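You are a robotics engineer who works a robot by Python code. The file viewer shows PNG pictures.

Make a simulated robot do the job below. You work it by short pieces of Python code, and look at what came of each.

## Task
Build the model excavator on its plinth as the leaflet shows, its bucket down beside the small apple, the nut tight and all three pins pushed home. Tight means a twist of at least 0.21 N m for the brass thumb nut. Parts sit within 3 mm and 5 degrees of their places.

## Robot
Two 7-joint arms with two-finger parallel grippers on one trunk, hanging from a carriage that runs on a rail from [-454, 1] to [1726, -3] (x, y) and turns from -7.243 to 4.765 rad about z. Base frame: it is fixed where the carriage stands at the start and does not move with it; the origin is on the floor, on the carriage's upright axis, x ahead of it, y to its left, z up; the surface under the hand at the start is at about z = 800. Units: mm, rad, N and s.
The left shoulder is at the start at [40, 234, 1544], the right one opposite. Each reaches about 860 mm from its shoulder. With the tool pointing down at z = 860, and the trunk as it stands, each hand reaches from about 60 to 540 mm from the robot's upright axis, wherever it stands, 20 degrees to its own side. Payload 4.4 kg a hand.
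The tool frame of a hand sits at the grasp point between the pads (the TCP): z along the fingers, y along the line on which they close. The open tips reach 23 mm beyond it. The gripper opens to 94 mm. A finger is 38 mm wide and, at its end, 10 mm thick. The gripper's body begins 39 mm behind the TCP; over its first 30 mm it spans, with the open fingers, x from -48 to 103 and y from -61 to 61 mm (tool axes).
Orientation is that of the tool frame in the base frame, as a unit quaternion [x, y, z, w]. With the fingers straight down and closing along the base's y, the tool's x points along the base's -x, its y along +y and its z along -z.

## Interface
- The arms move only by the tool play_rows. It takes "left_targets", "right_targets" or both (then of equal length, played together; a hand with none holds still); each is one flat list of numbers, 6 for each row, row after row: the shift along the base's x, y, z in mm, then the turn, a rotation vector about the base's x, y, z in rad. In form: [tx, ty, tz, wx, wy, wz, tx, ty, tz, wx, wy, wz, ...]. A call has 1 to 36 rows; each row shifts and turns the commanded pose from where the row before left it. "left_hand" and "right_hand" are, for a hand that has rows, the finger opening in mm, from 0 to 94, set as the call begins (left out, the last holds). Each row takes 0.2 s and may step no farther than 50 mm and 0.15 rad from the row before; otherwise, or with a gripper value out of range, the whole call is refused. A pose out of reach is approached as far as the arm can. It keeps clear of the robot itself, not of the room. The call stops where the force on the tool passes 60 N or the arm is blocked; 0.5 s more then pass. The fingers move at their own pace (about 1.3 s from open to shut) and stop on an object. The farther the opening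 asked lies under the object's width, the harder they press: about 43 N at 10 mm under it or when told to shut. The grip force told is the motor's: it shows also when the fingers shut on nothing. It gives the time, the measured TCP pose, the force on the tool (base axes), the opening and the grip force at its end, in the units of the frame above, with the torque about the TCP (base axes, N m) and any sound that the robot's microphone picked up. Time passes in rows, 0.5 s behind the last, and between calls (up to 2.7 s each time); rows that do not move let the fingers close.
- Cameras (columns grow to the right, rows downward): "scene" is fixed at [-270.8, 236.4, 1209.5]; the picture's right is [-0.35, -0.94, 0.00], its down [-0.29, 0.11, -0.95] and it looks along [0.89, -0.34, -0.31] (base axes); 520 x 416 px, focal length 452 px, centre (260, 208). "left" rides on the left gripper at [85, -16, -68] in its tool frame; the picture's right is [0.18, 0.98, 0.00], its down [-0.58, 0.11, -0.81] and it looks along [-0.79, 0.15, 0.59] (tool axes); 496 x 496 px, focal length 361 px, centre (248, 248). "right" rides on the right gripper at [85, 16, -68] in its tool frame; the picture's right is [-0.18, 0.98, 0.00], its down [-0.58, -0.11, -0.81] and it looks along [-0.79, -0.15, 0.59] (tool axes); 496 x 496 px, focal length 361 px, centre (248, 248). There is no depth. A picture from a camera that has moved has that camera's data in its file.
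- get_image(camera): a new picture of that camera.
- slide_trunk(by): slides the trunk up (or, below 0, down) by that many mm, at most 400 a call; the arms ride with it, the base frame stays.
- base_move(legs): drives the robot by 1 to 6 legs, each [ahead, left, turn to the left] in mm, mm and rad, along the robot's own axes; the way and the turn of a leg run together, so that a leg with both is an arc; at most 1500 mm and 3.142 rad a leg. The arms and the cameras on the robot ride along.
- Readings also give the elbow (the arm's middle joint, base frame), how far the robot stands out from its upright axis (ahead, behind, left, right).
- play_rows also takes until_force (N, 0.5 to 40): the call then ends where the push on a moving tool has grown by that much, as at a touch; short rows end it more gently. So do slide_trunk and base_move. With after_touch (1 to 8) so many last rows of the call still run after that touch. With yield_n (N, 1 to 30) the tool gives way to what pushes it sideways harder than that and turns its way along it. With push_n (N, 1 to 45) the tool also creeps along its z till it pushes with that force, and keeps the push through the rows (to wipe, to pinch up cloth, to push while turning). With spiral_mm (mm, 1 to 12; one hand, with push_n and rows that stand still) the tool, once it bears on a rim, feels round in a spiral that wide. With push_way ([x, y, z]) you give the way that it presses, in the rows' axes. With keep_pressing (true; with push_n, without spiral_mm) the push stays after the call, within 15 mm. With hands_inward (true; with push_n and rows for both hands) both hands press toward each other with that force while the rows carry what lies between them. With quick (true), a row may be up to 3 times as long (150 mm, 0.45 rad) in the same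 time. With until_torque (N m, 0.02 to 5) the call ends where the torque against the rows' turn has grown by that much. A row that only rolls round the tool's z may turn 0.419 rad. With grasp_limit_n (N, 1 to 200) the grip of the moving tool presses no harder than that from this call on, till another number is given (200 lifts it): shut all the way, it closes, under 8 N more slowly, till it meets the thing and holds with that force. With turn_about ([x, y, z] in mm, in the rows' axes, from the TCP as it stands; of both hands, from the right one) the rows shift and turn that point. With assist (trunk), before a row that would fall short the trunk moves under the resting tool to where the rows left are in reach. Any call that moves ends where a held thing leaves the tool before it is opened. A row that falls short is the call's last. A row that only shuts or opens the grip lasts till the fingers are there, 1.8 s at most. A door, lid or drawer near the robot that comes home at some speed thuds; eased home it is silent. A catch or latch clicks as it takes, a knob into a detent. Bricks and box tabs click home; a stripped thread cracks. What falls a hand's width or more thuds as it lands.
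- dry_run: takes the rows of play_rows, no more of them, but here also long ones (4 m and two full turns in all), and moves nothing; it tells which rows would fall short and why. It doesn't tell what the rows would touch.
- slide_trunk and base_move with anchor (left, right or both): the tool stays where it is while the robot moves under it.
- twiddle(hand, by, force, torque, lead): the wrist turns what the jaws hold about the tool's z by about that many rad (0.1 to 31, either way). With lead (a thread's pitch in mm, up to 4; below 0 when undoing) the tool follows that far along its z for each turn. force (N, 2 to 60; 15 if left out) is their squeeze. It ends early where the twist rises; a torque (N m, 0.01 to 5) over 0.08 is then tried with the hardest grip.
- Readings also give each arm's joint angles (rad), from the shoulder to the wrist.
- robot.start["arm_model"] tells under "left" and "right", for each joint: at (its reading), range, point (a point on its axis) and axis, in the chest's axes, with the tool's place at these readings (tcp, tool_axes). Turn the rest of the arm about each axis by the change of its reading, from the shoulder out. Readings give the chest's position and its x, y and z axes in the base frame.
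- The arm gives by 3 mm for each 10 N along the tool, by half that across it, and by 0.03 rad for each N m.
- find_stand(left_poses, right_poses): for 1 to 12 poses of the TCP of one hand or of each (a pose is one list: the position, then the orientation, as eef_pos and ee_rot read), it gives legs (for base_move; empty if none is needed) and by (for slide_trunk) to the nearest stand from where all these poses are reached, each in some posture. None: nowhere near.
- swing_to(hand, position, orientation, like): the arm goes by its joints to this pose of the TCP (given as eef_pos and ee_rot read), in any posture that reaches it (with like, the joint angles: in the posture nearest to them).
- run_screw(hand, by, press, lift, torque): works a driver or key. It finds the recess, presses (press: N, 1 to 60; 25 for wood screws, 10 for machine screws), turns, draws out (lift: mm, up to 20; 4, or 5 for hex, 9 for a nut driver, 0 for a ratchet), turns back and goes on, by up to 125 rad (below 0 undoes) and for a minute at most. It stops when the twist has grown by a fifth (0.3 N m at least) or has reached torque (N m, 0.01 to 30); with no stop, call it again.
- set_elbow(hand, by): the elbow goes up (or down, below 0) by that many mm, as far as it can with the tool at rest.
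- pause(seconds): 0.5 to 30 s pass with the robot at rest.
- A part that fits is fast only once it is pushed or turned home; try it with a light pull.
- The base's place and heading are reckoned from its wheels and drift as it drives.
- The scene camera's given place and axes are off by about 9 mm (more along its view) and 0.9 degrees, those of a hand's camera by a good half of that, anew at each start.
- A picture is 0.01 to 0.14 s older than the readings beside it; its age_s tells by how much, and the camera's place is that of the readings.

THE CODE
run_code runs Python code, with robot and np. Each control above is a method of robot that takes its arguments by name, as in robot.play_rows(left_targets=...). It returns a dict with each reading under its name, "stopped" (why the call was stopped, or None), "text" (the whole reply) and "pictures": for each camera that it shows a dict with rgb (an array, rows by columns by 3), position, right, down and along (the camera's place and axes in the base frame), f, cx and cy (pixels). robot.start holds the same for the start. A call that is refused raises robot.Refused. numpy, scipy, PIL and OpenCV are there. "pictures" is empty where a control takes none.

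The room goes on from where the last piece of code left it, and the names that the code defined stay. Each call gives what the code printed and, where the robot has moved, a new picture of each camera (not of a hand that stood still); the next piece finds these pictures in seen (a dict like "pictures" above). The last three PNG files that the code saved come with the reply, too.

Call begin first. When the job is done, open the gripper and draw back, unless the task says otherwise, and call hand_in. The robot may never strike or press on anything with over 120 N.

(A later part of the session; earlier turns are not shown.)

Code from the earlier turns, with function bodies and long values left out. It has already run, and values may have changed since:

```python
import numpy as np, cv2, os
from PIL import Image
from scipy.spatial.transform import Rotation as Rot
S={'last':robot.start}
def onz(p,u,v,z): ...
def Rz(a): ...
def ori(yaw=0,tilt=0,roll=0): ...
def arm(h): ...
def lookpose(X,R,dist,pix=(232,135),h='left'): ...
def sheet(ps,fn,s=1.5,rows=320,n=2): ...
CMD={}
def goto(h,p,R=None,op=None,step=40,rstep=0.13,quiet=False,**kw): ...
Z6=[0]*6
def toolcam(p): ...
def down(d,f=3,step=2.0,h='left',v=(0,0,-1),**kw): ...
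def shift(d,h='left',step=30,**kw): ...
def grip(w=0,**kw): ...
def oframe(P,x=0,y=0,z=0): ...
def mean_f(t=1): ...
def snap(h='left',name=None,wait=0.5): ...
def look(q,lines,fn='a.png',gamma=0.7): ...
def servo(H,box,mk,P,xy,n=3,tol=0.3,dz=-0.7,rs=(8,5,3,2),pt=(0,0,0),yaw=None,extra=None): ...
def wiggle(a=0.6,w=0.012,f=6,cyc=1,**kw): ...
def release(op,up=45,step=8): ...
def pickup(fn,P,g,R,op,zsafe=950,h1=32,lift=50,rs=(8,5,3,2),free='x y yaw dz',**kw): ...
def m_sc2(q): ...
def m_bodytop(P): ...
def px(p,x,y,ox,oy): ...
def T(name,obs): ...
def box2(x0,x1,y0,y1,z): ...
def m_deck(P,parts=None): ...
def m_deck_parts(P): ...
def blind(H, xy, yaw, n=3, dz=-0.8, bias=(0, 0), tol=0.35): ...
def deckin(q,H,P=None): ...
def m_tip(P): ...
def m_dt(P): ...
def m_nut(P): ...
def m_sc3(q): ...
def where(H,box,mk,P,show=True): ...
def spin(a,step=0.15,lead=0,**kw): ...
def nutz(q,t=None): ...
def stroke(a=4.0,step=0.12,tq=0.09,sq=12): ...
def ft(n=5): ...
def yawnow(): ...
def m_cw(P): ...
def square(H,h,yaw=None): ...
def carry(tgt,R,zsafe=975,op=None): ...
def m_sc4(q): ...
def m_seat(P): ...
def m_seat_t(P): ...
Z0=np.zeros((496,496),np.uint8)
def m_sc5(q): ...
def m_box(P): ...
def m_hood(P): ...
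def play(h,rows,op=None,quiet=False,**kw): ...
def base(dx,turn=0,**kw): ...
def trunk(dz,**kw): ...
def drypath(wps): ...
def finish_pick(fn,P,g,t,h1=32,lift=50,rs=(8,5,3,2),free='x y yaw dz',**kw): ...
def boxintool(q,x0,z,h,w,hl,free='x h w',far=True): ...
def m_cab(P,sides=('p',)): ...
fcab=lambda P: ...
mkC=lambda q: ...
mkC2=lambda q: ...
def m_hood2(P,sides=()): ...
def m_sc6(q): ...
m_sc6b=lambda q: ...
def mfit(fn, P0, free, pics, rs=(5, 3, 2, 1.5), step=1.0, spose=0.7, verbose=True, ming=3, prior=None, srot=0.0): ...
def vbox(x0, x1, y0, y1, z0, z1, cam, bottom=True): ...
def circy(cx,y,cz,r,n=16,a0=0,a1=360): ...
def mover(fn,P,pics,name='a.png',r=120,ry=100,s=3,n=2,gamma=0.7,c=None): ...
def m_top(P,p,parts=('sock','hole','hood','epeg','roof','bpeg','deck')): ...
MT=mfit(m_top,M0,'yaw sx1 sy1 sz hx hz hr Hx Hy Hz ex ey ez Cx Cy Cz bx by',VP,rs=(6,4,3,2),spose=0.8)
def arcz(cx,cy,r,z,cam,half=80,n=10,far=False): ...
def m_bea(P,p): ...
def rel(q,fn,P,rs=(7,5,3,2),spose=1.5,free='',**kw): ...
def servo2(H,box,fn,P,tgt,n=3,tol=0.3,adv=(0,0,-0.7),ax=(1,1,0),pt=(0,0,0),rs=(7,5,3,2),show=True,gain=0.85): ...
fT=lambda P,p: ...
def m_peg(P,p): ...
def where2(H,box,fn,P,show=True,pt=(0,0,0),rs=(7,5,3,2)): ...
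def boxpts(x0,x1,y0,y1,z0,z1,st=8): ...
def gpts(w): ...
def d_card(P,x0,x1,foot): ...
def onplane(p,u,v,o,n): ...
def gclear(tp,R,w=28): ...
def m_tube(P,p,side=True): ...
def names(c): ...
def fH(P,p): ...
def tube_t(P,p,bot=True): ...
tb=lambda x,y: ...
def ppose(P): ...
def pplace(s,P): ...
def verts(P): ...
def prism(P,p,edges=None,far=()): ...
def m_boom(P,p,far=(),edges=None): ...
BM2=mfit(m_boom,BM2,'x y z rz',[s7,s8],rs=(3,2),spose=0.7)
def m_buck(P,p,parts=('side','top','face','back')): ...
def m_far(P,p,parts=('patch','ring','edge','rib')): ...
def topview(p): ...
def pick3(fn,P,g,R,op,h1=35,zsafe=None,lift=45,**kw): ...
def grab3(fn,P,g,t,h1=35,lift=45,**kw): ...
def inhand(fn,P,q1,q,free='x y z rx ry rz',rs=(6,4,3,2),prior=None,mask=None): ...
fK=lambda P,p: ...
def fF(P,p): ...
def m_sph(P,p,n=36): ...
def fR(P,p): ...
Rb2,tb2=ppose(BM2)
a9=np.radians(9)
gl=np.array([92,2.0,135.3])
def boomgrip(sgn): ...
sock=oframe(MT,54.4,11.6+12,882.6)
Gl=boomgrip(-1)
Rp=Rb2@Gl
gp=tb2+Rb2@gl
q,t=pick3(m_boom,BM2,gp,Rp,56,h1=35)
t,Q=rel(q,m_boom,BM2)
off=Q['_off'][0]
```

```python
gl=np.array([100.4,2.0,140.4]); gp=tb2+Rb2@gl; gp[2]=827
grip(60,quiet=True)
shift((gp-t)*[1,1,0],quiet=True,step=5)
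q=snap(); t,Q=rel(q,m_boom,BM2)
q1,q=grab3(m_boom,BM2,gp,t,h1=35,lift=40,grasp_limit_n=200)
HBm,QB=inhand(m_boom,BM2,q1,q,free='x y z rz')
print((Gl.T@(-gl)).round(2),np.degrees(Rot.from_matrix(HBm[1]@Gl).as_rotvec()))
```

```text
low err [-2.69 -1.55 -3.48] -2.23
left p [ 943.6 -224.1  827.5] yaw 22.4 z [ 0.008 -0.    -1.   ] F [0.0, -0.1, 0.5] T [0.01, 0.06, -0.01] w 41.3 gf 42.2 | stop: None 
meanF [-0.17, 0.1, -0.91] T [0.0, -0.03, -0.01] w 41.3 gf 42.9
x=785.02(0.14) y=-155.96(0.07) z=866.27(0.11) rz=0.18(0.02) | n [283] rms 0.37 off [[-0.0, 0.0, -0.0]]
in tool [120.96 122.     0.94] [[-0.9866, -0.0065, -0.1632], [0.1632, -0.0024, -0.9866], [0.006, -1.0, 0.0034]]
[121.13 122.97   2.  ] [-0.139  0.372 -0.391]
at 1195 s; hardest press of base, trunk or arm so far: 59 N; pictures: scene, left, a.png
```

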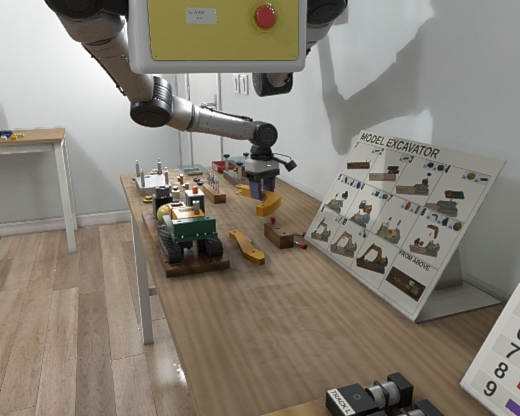

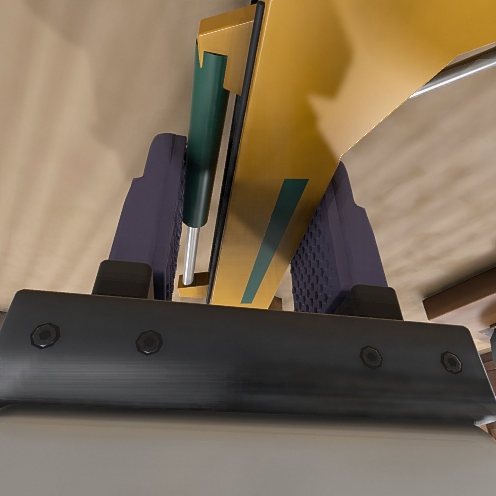

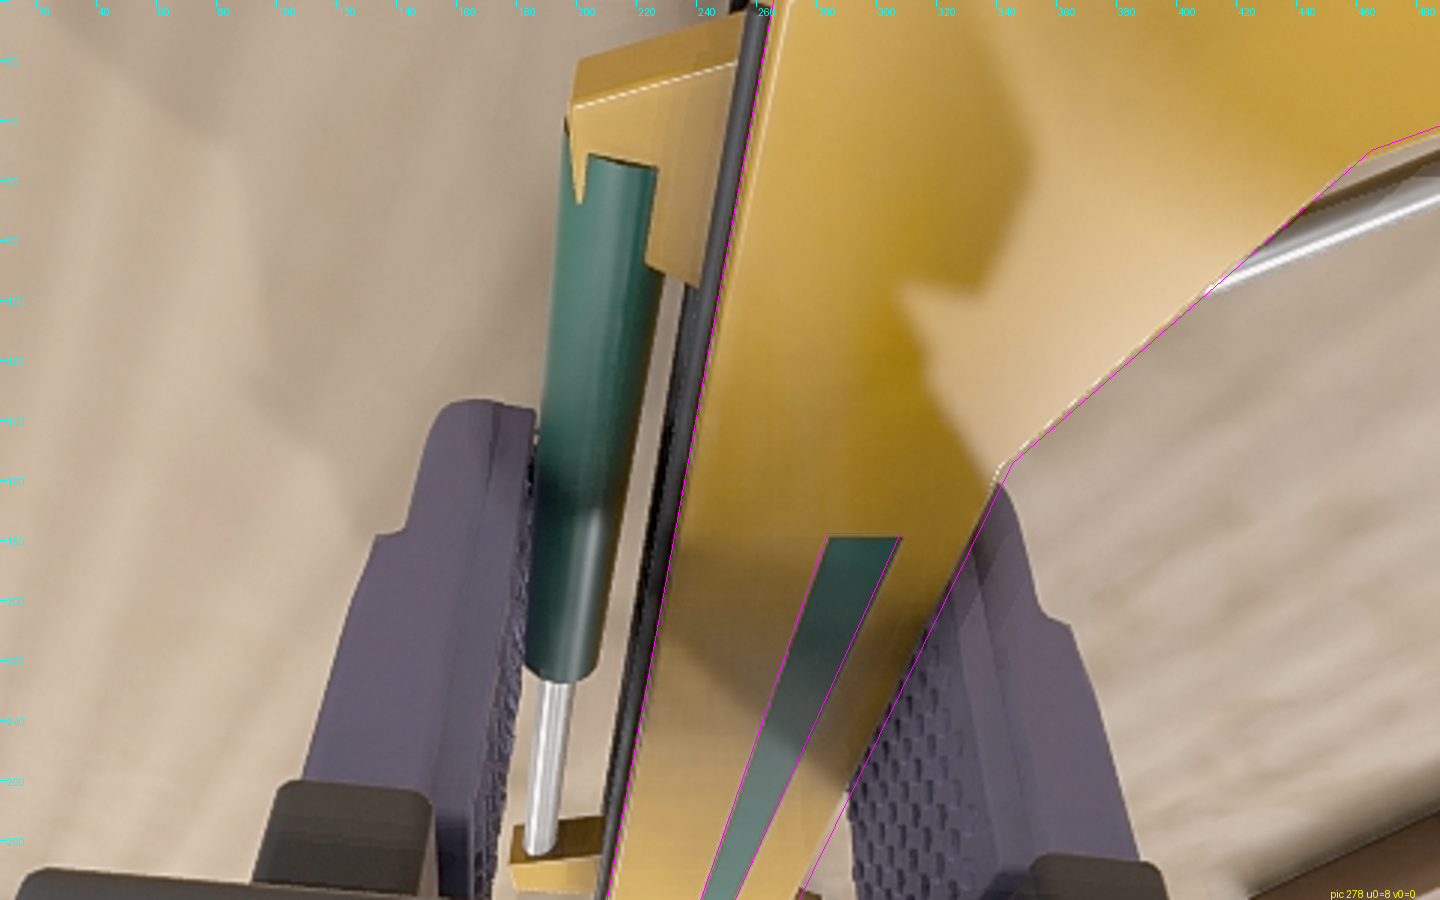

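```python
MR=Z0.copy(); MR[292:]=1
def tfit(fn,P,H,q,free='x y z rx ry rz',mask=None,prior=None,rs=(5,3,2,1.5),name='a.png'):
    tc=toolcam(q); tc['mask']=MR if mask is None else mask
    Q=dict(P,R0=H[1],x=H[0][0],y=H[0][1],z=H[0][2],rx=0,ry=0,rz=0)
    Q=mfit(fn,Q,free,[tc],rs=rs,spose=0,prior=prior); R,t=ppose(Q); look(tc,fn(Q,tc),name); return (t,R)
Ha=tfit(m_boom,BM2,HBm,q,'x y z rz',name='b.png')
c=CMD['left'][0]; Rq=Gl; tq=sock+gl
mid=(Rot.from_matrix(Rp)*Rot.from_rotvec(0.5*(Rot.from_matrix(Rp).inv()*Rot.from_matrix(Rq)).as_rotvec())).as_matrix()
wp=[(np.array([c[0],c[1]+10,930]),Rp),(np.array([925,-150,975.]),Rp),(np.array([920,-130,1020.]),mid),(np.array([915,-60,1075.]),Rq)]
# lowest point of the boom on the way
Vb=np.array([[u,y,v] for u,v in verts(BM2) for y in(0,-24)])@Ha[1].T+Ha[0]
p0,R0_=CMD['left']
for p_,R_ in wp:
    for s_ in(0.5,1):
        Ri=(Rot.from_rotvec(s_*Rot.from_matrix(R_@R0_.T).as_rotvec()).as_matrix())@R0_; W=p0+(p_-p0)*s_+Vb@Ri.T
        print('foot',W[0].round(0),'fork',W[16].round(0),'low',W[:,2].min().round(0))
    p0,R0_=p_,R_
drypath(wp)
```

```text
x=120.91(0.07) y=122.04(0.03) z=0.37(0.08) rz=0.06(0.02) | n [298] rms 0.26 off [[-0.0, -0.0, -0.0]]
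foot [ 774. -160.  899.] fork [1032. -177.  897.] low 873.0
foot [ 774. -155.  930.] fork [1032. -172.  928.] low 904.0
foot [ 765. -122.  952.] fork [1024. -139.  950.] low 926.0
foot [757. -90. 975.] fork [1016. -107.  973.] low 949.0
foot [764. -70. 954.] fork [1018. -108.  991.] low 930.0
foot [776. -69. 935.] fork [1019. -111. 1014.] low 915.0
foot [790. -58. 928.] fork [1018.  -88. 1048.] low 917.0
foot [804. -60. 936.] fork [1015.  -62. 1086.] low 935.0
10 rows: every row is in reach
at 1195 s; hardest press of base, trunk or arm so far: 59 N; pictures: scene, b.png
```

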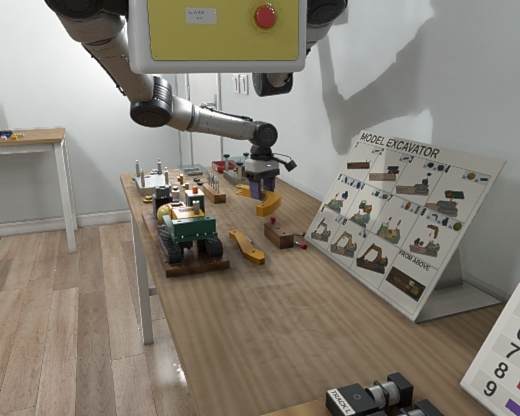

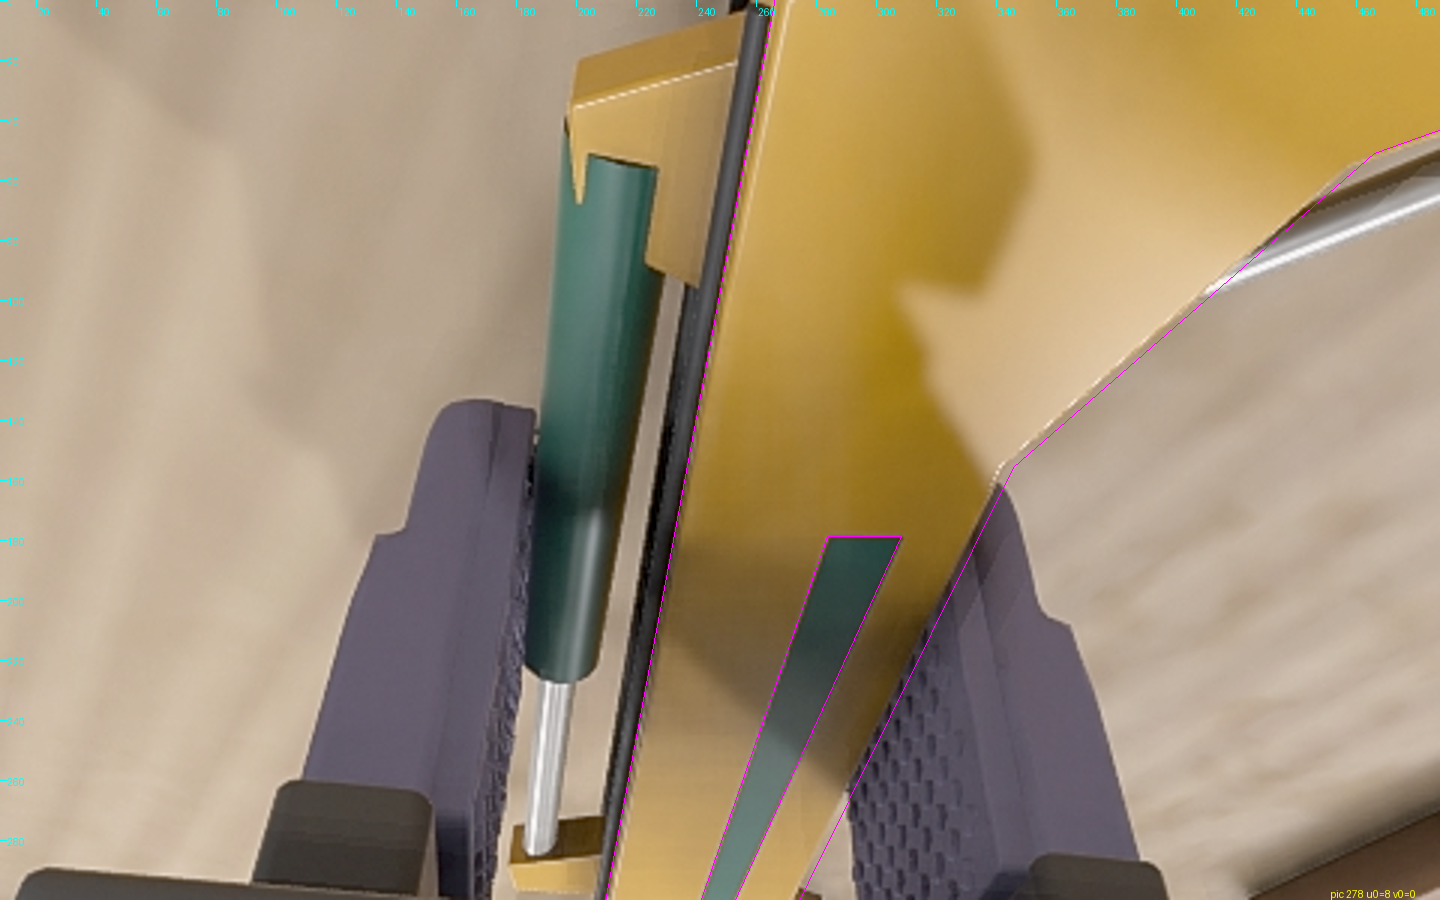

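```python
for p_,R_ in wp:
    r=goto('left',p_,R_,step=20,rstep=0.09,quiet=True); assert not r['stopped']
arm('left'); mean_f(); q=snap()
Hb=tfit(m_boom,BM2,Ha,q,'x y z rz'); print(Hb[0]-Ha[0])
```

```text
left q [0.822, 0.613, -1.634, 2.058, 0.44, 0.141, 1.759] elbow [877.5, 421.8, 1134.7] out [697.0, 94.0, 490.0, 319.0] base [602.8, -1.9, -0.001] chest [601.6, -1.4, 1358.3]
meanF [-0.18, 0.11, -1.02] T [0.01, 0.0, -0.02] w 41.3 gf 43.1
x=121.39(0.10) y=121.85(0.03) z=0.20(0.08) rz=-0.06(0.02) | n [292] rms 0.27 off [[0.0, -0.0, -0.0]]
[ 0.481 -0.191 -0.166]
at 1204 s; hardest press of base, trunk or arm so far: 59 N; pictures: scene, left, a.png
```

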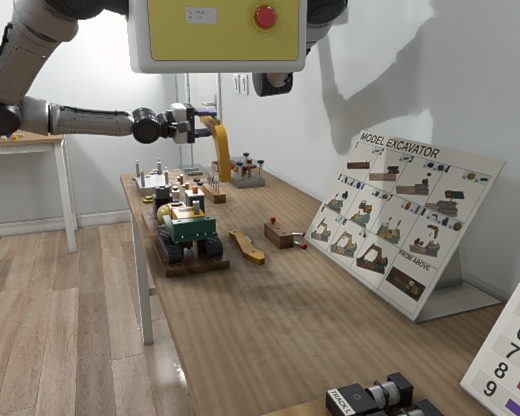

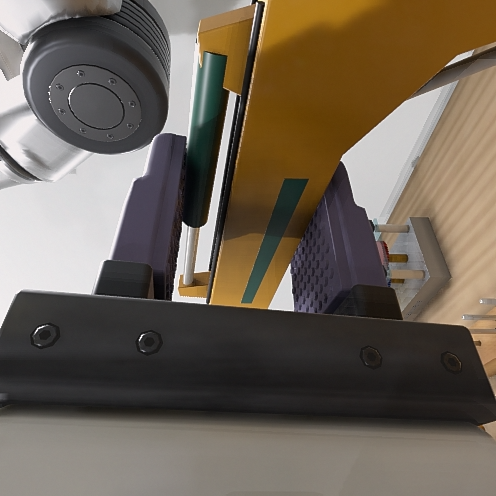

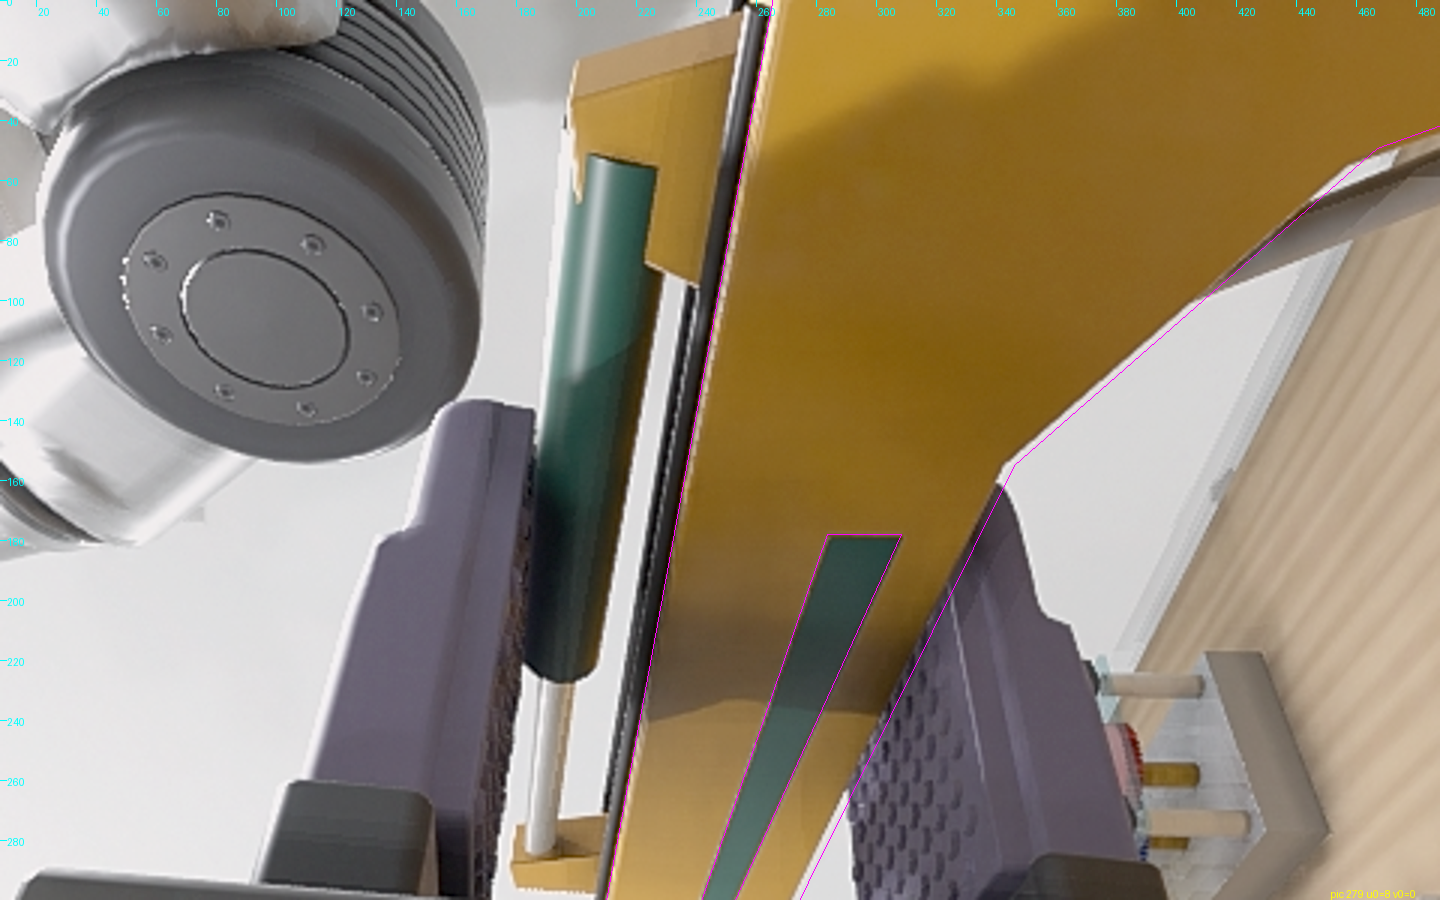

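```python
Hw=(q1['TR'].T@(tb2-q1['TP']),q1['TR'].T@Rb2); print('from pick',Hw[0])
Hc=tfit(m_boom,BM2,(np.array([119.5,122,2.5]),Hb[1]),q,'x y rz',rs=(4,2.5,1.5),name='b.png'); print(Hc[0])
HBo=((Hc[0]+Hw[0])/2,Hc[1])
Rq=Rz(-0.2)@HBo[1].T; tq=sock-Rq@HBo[0]; print(tq,np.degrees(Rot.from_matrix(Rq@Gl.T).as_rotvec()))
for p_ in [tq+[70,-40,55],tq+[65,0,50],tq+[0,0,50]]:
    r=goto('left',p_,Rq,step=20,quiet=True); assert not r['stopped']
r=goto('left',tq+[0,0,36],Rq,step=4,quiet=True,until_force=3)
q=snap(); print('foot',q['TP']+q['TR']@HBo[0],'want',sock+[0,0,36]); sc=snap('scene')
Image.fromarray(np.array(Image.fromarray(sc['rgb']).crop((130,110,250,240)).resize((960,1040),Image.BICUBIC))).save('a.png')
```

```text
from pick [120.003 121.643   2.515]
x=119.67(0.05) y=121.75(0.04) rz=-0.26(0.02) | n [296] rms 0.42 off [[-0.0, -0.0, -0.0]]
[119.671 121.748   2.5  ]
[ 832.681   81.349 1022.656] [-0.196 -0.652  0.146]
foot [735.243  76.328 919.954] want [734.953  78.115 918.6  ]
at 1211 s; hardest press of base, trunk or arm so far: 59 N; pictures: scene, left, b.png, a.png
```

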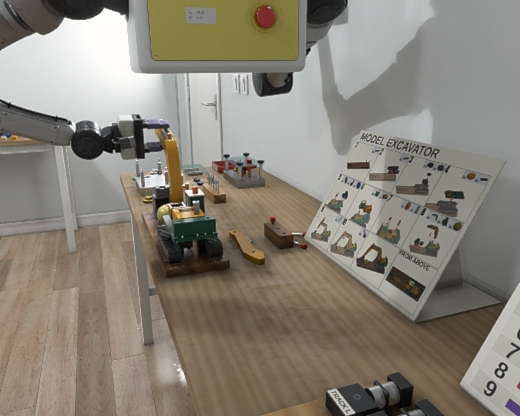

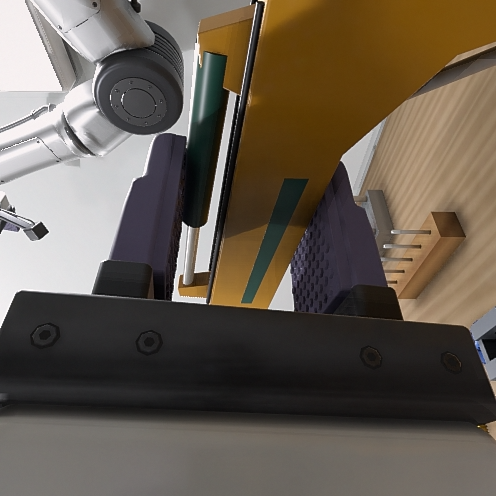

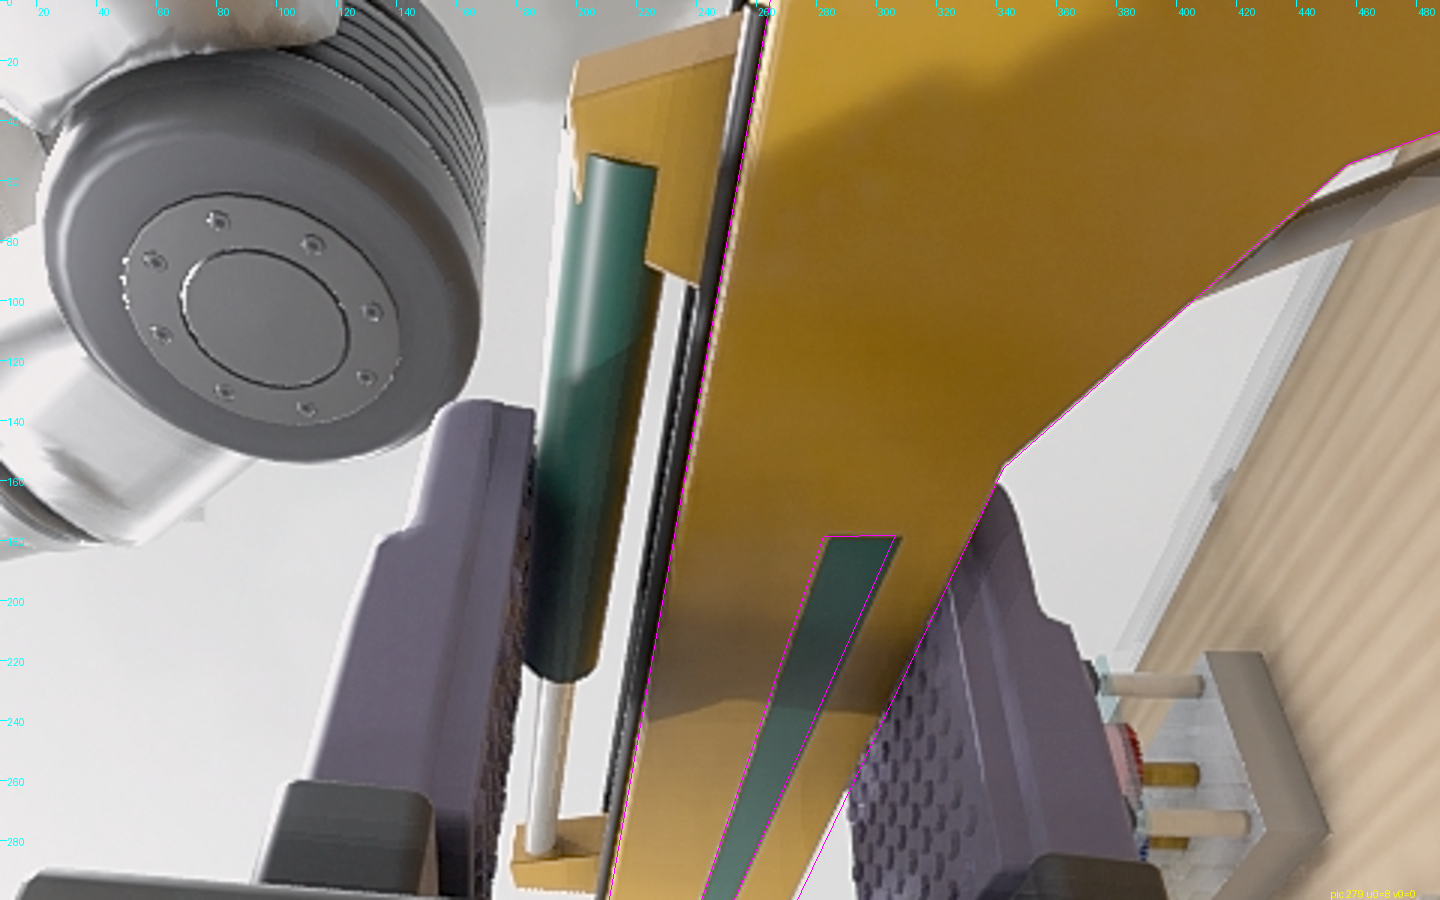

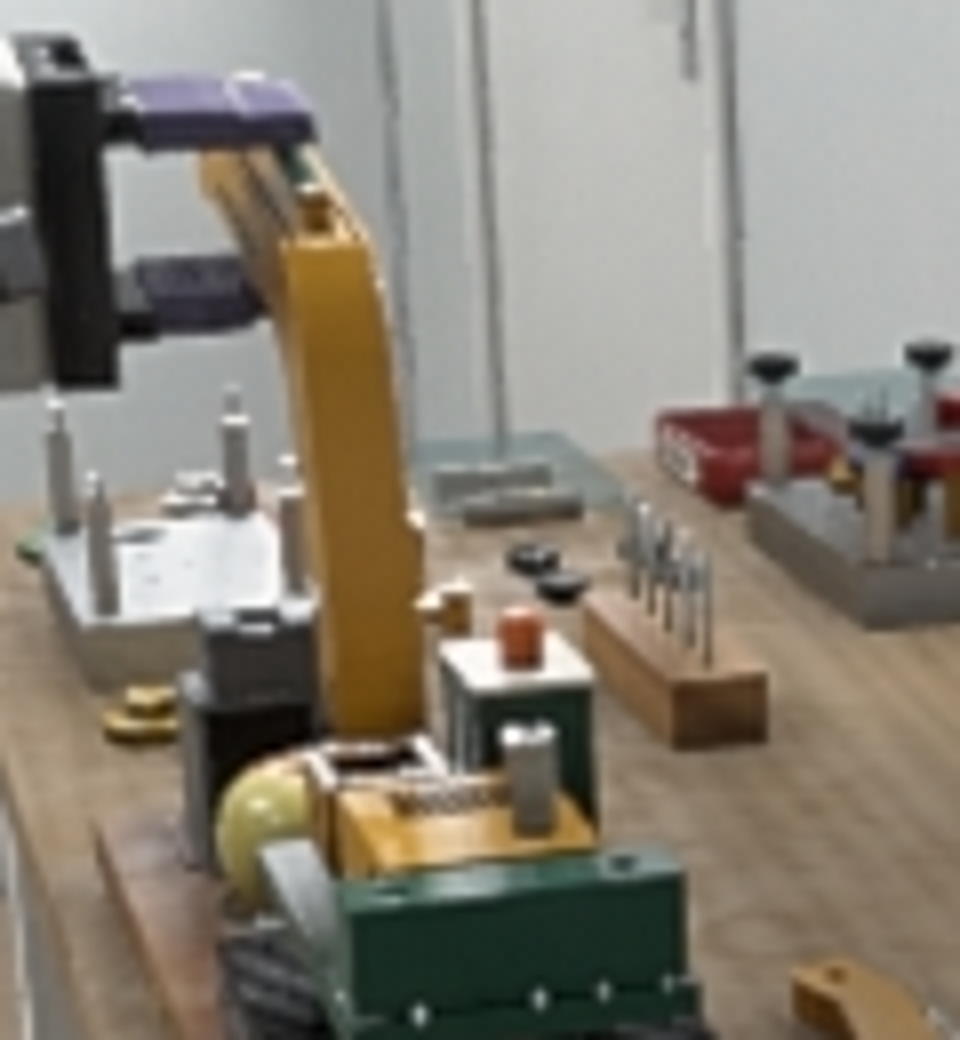

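```python
def foot():
    q=snap(); o=q['TP']+q['TR']@HBo[0]; Rw=q['TR']@HBo[1]
    print('foot-sock',(o-sock).round(2),'rot',np.degrees(Rot.from_matrix(Rw).as_rotvec()).round(2),'F',S['last']['left_mean force'],'T',S['last']['left_torque']); return q,o
shift([-0.2,2.0,-3],step=2,quiet=True); foot()
r=down(18,2.5,step=0.6,quiet=True); print(r['stopped']); q,o=foot()
```

```text
foot-sock [ 1.02  1.63 33.7 ] rot [-0.22  0.02 -0.12] F [-0.05, -0.19, -0.73] T [0.02, -0.03, 0.01]
left p [ 833.7   84.4 1050.7] yaw -92.3 z [ 0.005 -1.     0.008] F [0.7, -0.5, -0.1] T [-0.01, -0.01, 0.04] w 41.3 gf 42.6 | stop: stopped in row 11 (left hand): the force on the tool changed by as much as was asked; the commanded pose now lies on the row's line, as far along as the tool got 
   !! ["stopped in row 11 (left hand): the force on the tool changed by as much as was asked; the commanded pose now lies on the row's line, as far along as the tool got"]
stopped in row 11 (left hand): the force on the tool changed by as much as was asked; the commanded pose now lies on the row's line, as far along as the tool got
foot-sock [ 0.13  1.96 28.55] rot [-0.24  0.14 -0.04] F [0.55, -0.18, -0.41] T [0.02, -0.01, -0.01]
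at 1215 s; hardest press of base, trunk or arm so far: 59 N; pictures: scene, left
```

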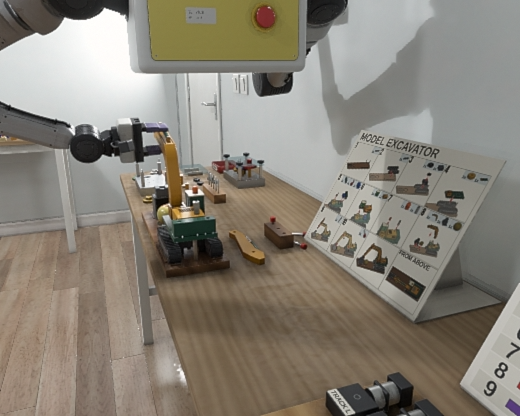

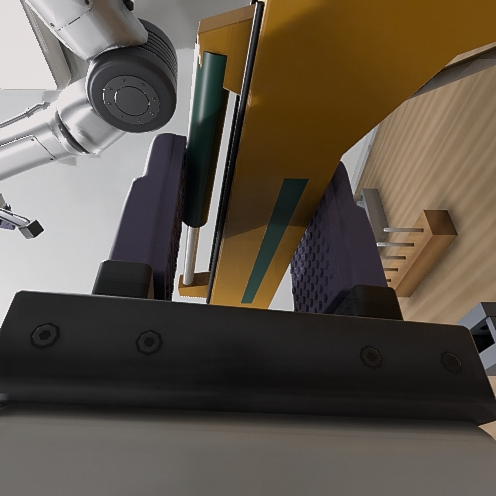

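```python
shift([0,0,2.5],quiet=True); shift([0,-1.6,-0.7],quiet=True); foot()
r=down(15,2.5,step=0.6,quiet=True); print(r['stopped']); q,o=foot()
```

```text
foot-sock [ 1.41  0.63 28.53] rot [-0.14 -0.05 -0.04] F [0.11, 0.02, -0.93] T [0.02, -0.01, -0.01]
left p [ 834.7   82.9 1050.2] yaw -91.9 z [ 0.004 -1.     0.006] F [0.3, -0.2, 1.2] T [-0.02, 0.12, 0.01] w 41.3 gf 42.6 | stop: stopped in row 5 (left hand): the force on the tool changed by as much as was asked; the commanded pose now lies on the row's line, as far along as the tool got 
   !! ["stopped in row 5 (left hand): the force on the tool changed by as much as was asked; the commanded pose now lies on the row's line, as far along as the tool got"]
stopped in row 5 (left hand): the force on the tool changed by as much as was asked; the commanded pose now lies on the row's line, as far along as the tool got
foot-sock [ 1.2   1.11 28.64] rot [-0.18  0.25 -0.08] F [0.04, -0.17, 0.56] T [-0.04, 0.09, -0.01]
at 1219 s; hardest press of base, trunk or arm so far: 59 N; pictures: scene
```

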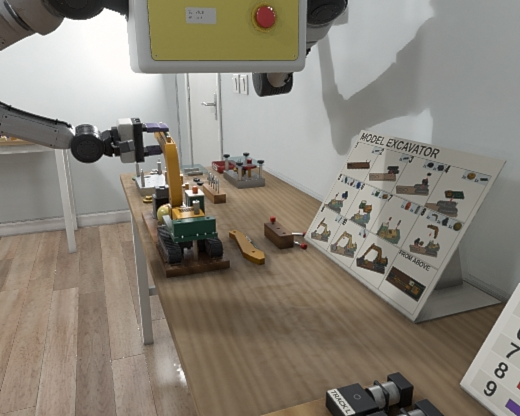

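```python
shift([0,0,2],quiet=True); shift([-1.0,-1.2,-0.5],quiet=True); foot()
r=down(12,2.5,step=0.6,quiet=True); print(r['stopped']); q,o=foot()
if (o-sock)[2]>24:
    r=play('left',[Z6]*10,push_n=4,spiral_mm=3,push_way=[0,0,-1]); q,o=foot()
```

```text
foot-sock [-0.25 -1.08 31.27] rot [-0.19  0.   -0.07] F [-0.01, -0.04, -0.56] T [-0.03, -0.02, -0.01]
left p [ 832.5   82.9 1051.5] yaw -92.4 z [ 0.004 -1.     0.007] F [0.8, -0.6, 0.7] T [-0.04, 0.09, -0.02] w 41.3 gf 41.5 | stop: stopped in row 5 (left hand): the force on the tool changed by as much as was asked; the commanded pose now lies on the row's line, as far along as the tool got 
   !! ["stopped in row 5 (left hand): the force on the tool changed by as much as was asked; the commanded pose now lies on the row's line, as far along as the tool got"]
stopped in row 5 (left hand): the force on the tool changed by as much as was asked; the commanded pose now lies on the row's line, as far along as the tool got
foot-sock [-0.21 -0.12 29.68] rot [-0.26  0.23 -0.09] F [-0.49, -0.4, 0.34] T [-0.03, 0.01, 0.0]
left p [ 834.3   83.6 1023.5] yaw -91.3 z [ 0.005 -1.     0.005] F [0.7, 0.0, 0.3] T [0.0, 0.01, -0.02] w 41.3 gf 42.3 | stop: stopped in row 10 (left hand): it sank and bears again, or is held from two sides; the commanded pose is now the measured one 
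   !! ['the left tool went since the first touch: [0.2, 1.2, -27.3]', 'stopped in row 10 (left hand): it sank and bears again, or is held from two sides; the commanded pose is now the measured one']
foot-sock [0.86 1.1  1.34] rot [-0.09 -0.12 -0.04] F [0.5, -0.26, 0.39] T [0.01, -0.01, -0.03]
at 1232 s; hardest press of base, trunk or arm so far: 59 N; pictures: scene, left
```

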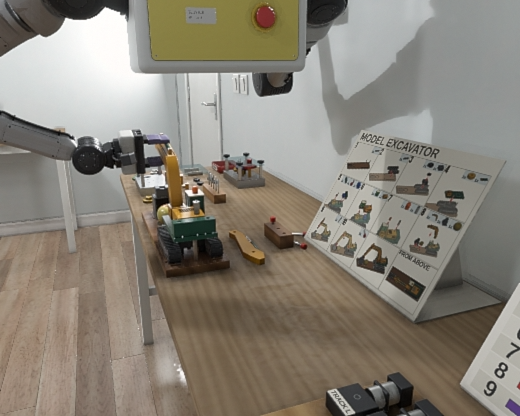

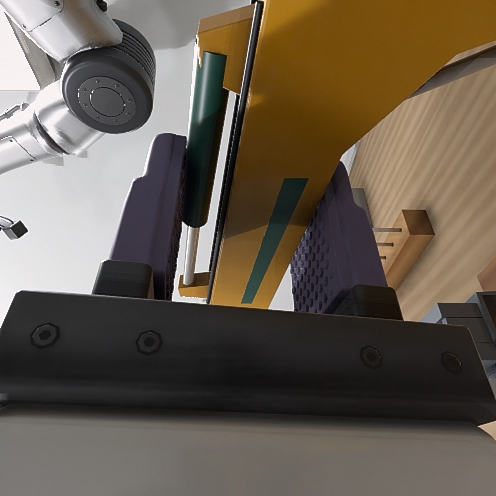

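```python
r=down(2.5,3,step=0.6,quiet=True); foot()
grip(47,quiet=True); q=snap(); H1=tfit(m_boom,BM2,HBo,q,'x y rz',rs=(8,5,3,2),name='b.png'); print(q['w'],S['last']['left_mean force'],S['last']['left_torque'])
grip(58,quiet=True); q=snap(); H2=tfit(m_boom,BM2,H1,q,'x y rz',rs=(8,5,3,2)); print(q['w'],S['last']['left_mean force'],S['last']['left_torque'])
```

```text
left p [ 834.7   83.7 1023.2] yaw -92.3 z [ 0.004 -1.     0.007] F [0.9, -0.2, 0.9] T [0.02, -0.01, -0.02] w 41.3 gf 42.7 | stop: stopped in row 4 (left hand): the force on the tool changed by as much as was asked; the commanded pose now lies on the row's line, as far along as the tool got 
   !! ["stopped in row 4 (left hand): the force on the tool changed by as much as was asked; the commanded pose now lies on the row's line, as far along as the tool got"]
foot-sock [0.73 1.17 1.17] rot [-0.2   0.17 -0.07] F [0.16, -0.08, 1.13] T [0.01, 0.0, 0.0]
x=119.49(0.05) y=121.72(0.03) rz=-0.18(0.02) | n [342] rms 0.48 off [[-0.0, -0.0, -0.0]]
47.6 [0.47, 0.11, 0.18] [-0.02, 0.0, 0.05]
x=119.35(0.05) y=121.72(0.03) rz=-0.01(0.02) | n [352] rms 0.48 off [[-0.0, -0.0, -0.0]]
58.3 [-0.02, 0.22, -0.29] [-0.01, 0.01, 0.0]
at 1236 s; hardest press of base, trunk or arm so far: 59 N; pictures: scene, left, b.png, a.png
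```

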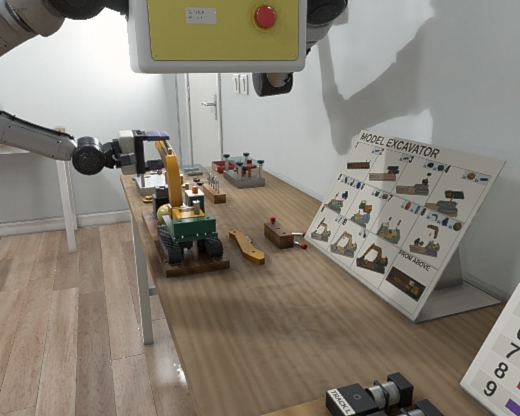

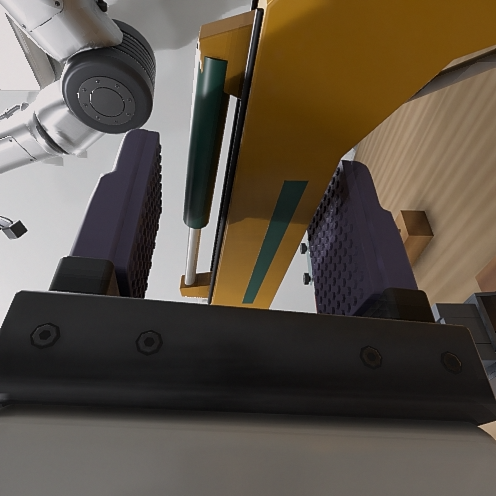

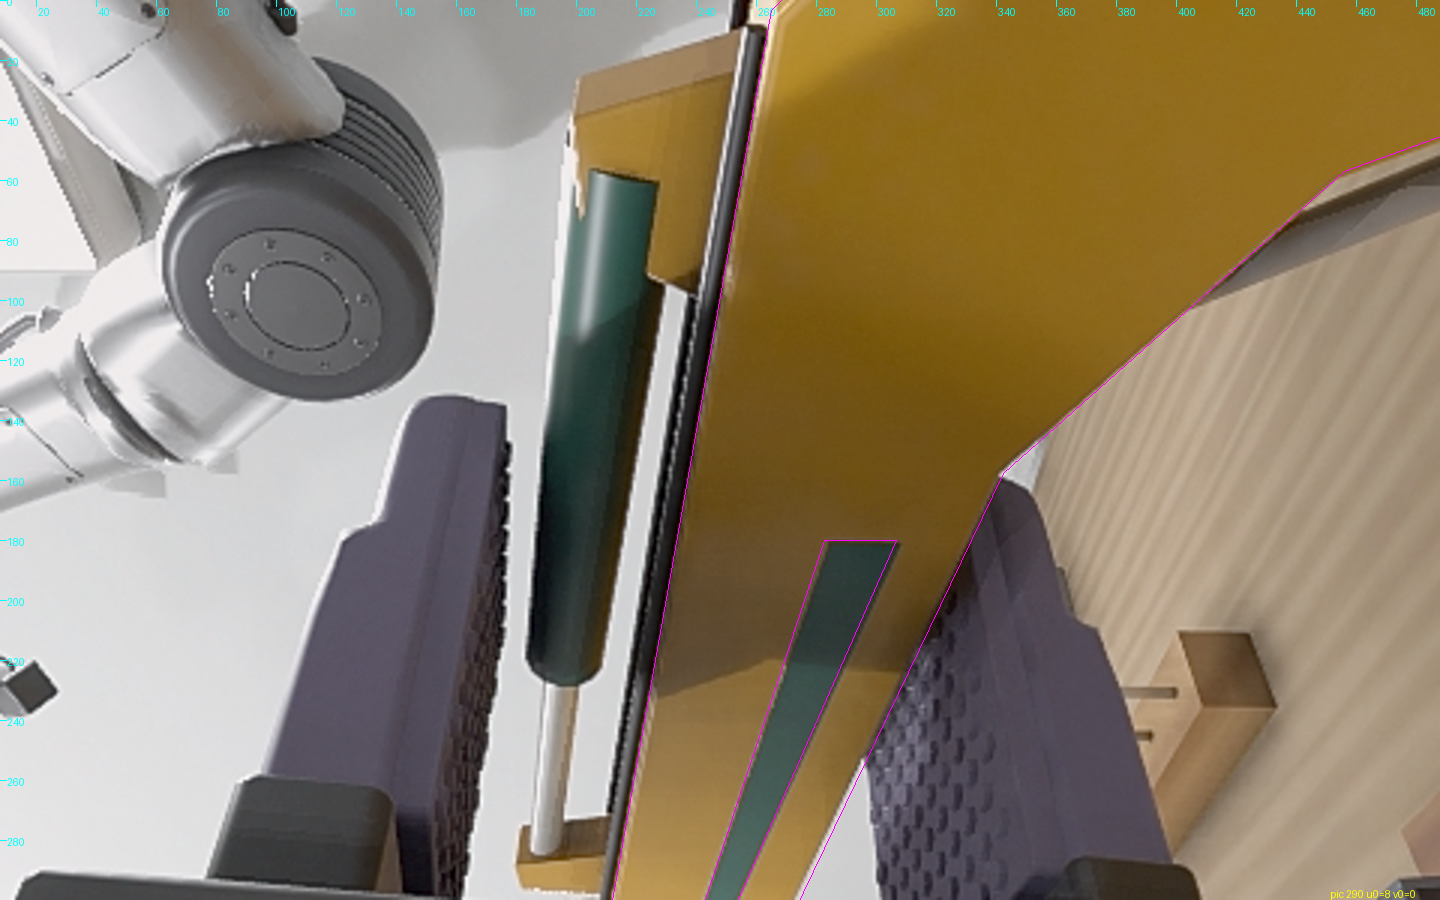

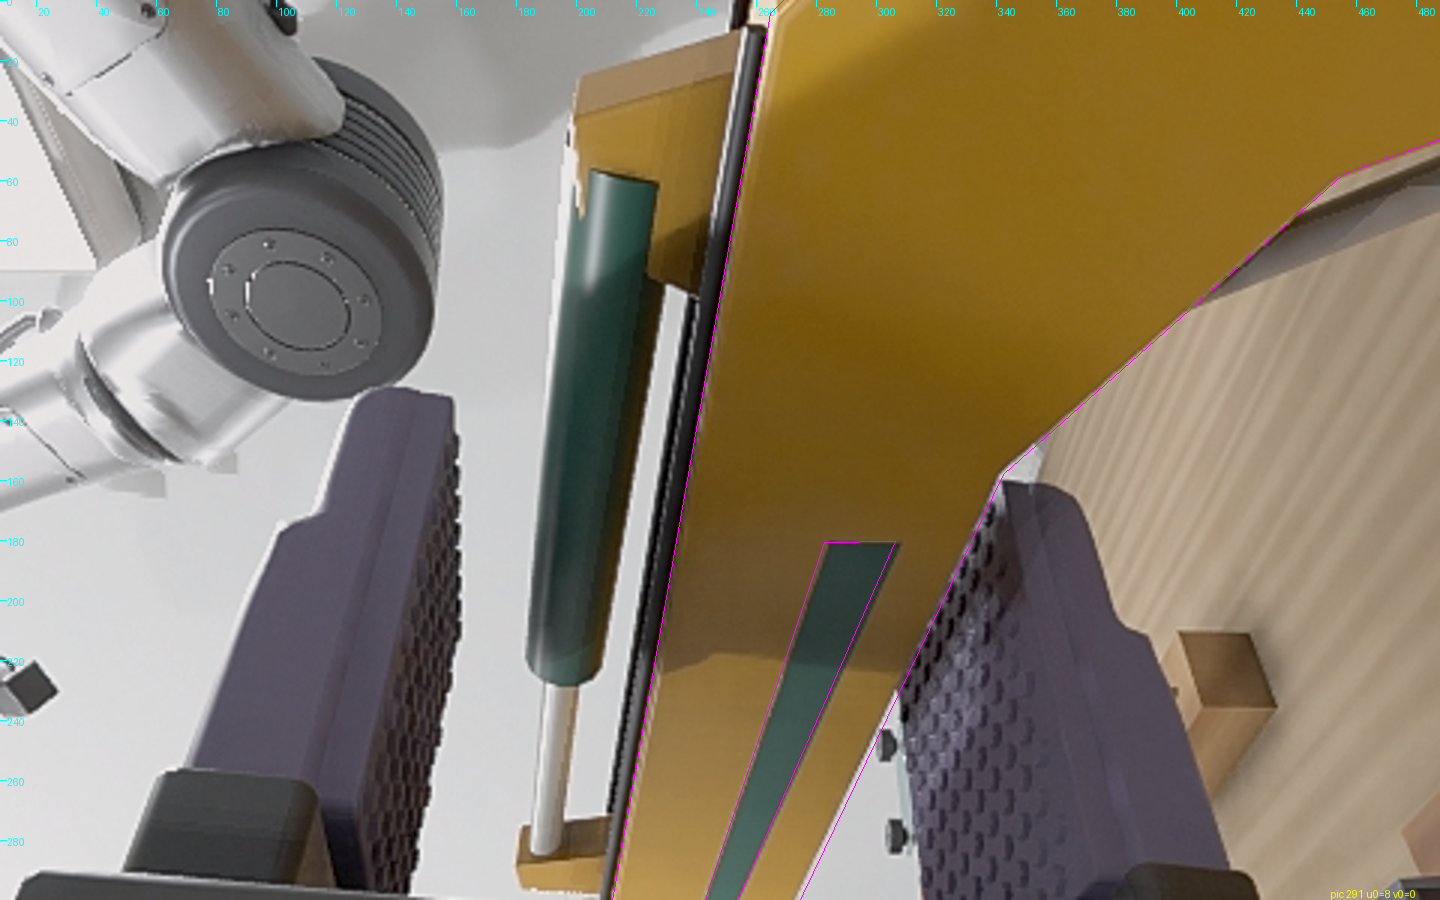

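```python
grip(66,quiet=True)
shift([0,45,0],step=6,quiet=True,until_force=3); shift([0,50,0],step=20,quiet=True)
arm('left')
goto('left',[860,210,1040],ori(-90,60),op=94,rstep=0.1,quiet=True); arm('left')
def see(X,R,dist,pix=(240,130)):
    tp=lookpose(X,R,dist,pix); F,B=gpts(94); W=tp+np.r_[F,B]@R.T
    print('see',tp.round(0),'min y',W[:,1].min().round(),'min z',W[:,2].min().round())
    return tp
Rs=ori(-90,45); tp=see(np.array([930,78,965.]),Rs,300)
if drypath([(tp,Rs)]): goto('left',tp,Rs,quiet=True); w1=snap(); look(w1,None)
```

```text
left q [0.794, 1.201, -1.909, 2.107, 0.202, 0.696, 1.724] elbow [750.5, 569.3, 1240.7] out [697.0, 94.0, 648.0, 319.0] base [602.8, -1.9, -0.001] chest [601.6, -1.5, 1358.3]
left q [1.119, 1.356, -1.993, 2.306, -0.813, 0.34, 1.447] elbow [731.3, 592.5, 1301.6] out [697.0, 94.0, 668.0, 319.0] base [602.8, -1.9, -0.001] chest [601.6, -1.4, 1358.3]
see [ 920.  257. 1029.] min y 228.0 min z 987.0
2 rows: every row is in reach
at 1245 s; hardest press of base, trunk or arm so far: 59 N; pictures: scene, left, a.png
```

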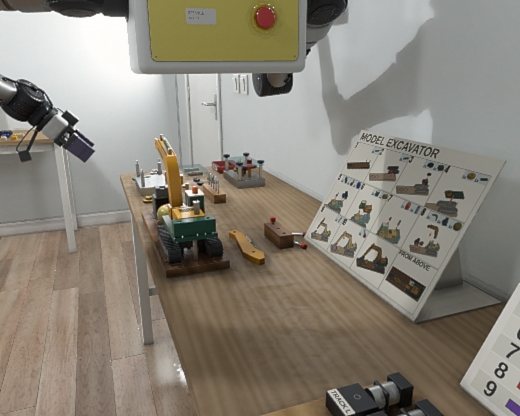

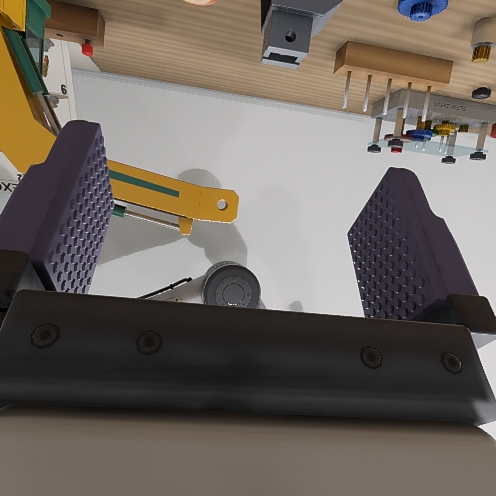

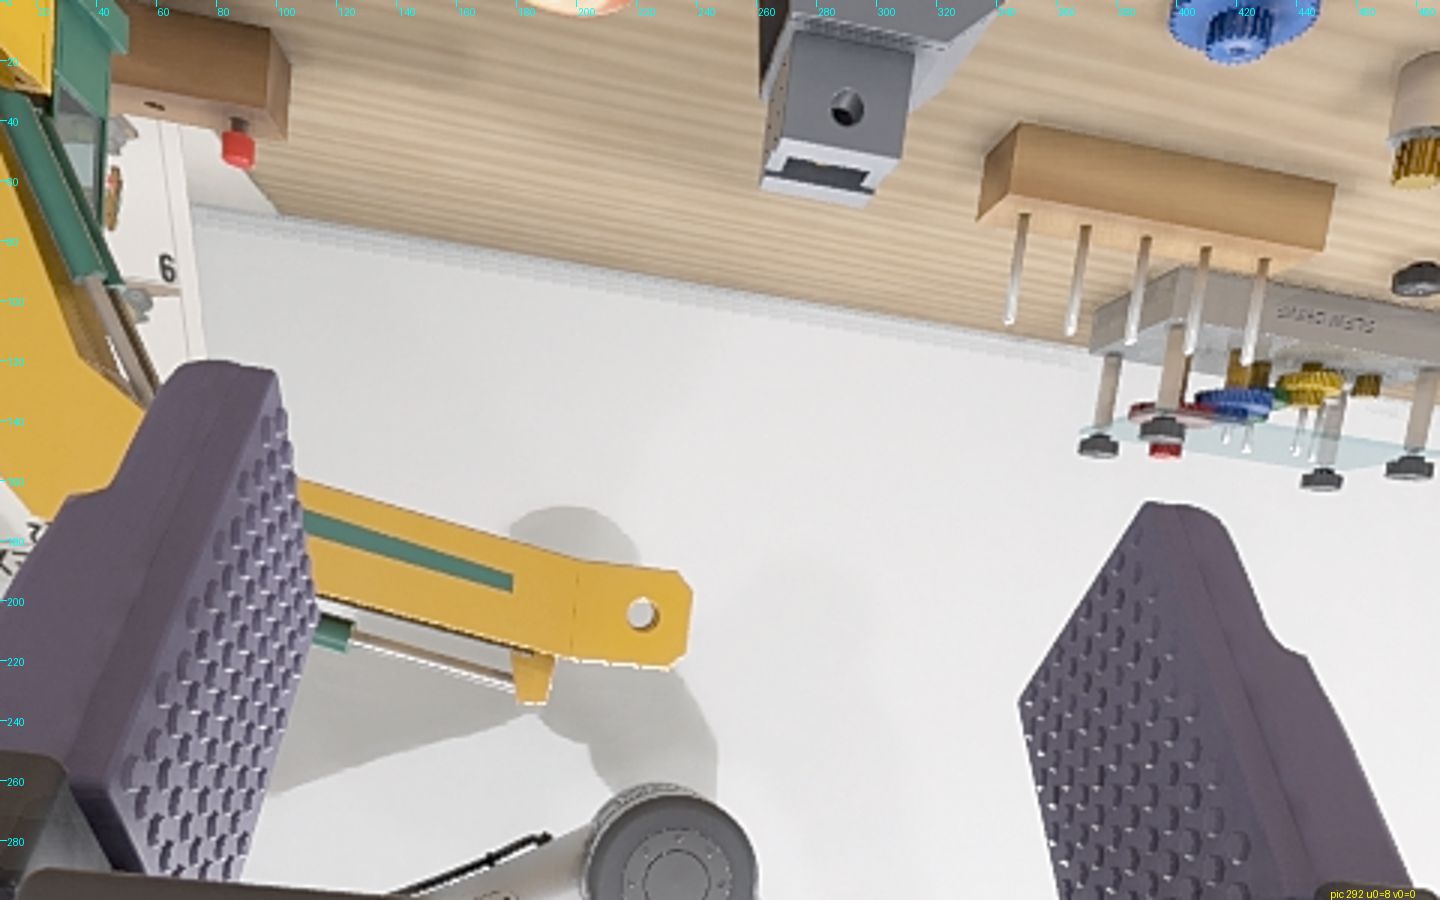

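```python
arm('left')
W_=[w1]
for X,R,dist in [(np.array([840,78,950.]),ori(-90,45),340),(np.array([760,80,925.]),ori(-90,48),200),(np.array([935,70,965.]),ori(-135,35),290)]:
    tp=see(X,R,dist)
    if drypath([(tp,R)]): goto('left',tp,R,quiet=True); W_.append(snap()); arm('left')
sheet(W_,'a.png')
```

```text
left q [1.447, 1.326, -2.175, 2.197, -1.18, 0.485, 1.899] elbow [757.0, 592.0, 1327.6] out [697.0, 94.0, 668.0, 319.0] base [602.8, -1.9, -0.001] chest [601.8, -0.6, 1358.2]
see [ 826.  297. 1021.] min y 267.0 min z 979.0
2 rows: every row is in reach
left q [1.349, 1.588, -2.225, 2.32, -1.246, 0.504, 1.723] elbow [655.8, 610.1, 1336.0] out [697.0, 94.0, 680.0, 319.0] base [602.8, -1.9, -0.001] chest [601.8, -0.6, 1358.2]
see [758. 163. 967.] min y 134.0 min z 919.0
3 rows: every row is in reach
left q [0.574, 1.225, -1.782, 2.424, -2.581, 0.365, 2.936] elbow [721.9, 575.6, 1220.8] out [697.0, 94.0, 645.0, 319.0] base [602.8, -1.9, -0.001] chest [600.3, -1.3, 1357.7]
see [1039.  187. 1056.] min y 127.0 min z 1026.0
5 rows: every row is in reach
left q [1.351, 0.848, -1.752, 1.778, -1.148, 1.208, 1.546] elbow [904.8, 492.9, 1293.7] out [697.0, 94.0, 570.0, 319.0] base [602.8, -1.9, -0.001] chest [601.1, -1.9, 1359.9]
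at 1251 s; hardest press of base, trunk or arm so far: 59 N; pictures: scene, left, a.png
```

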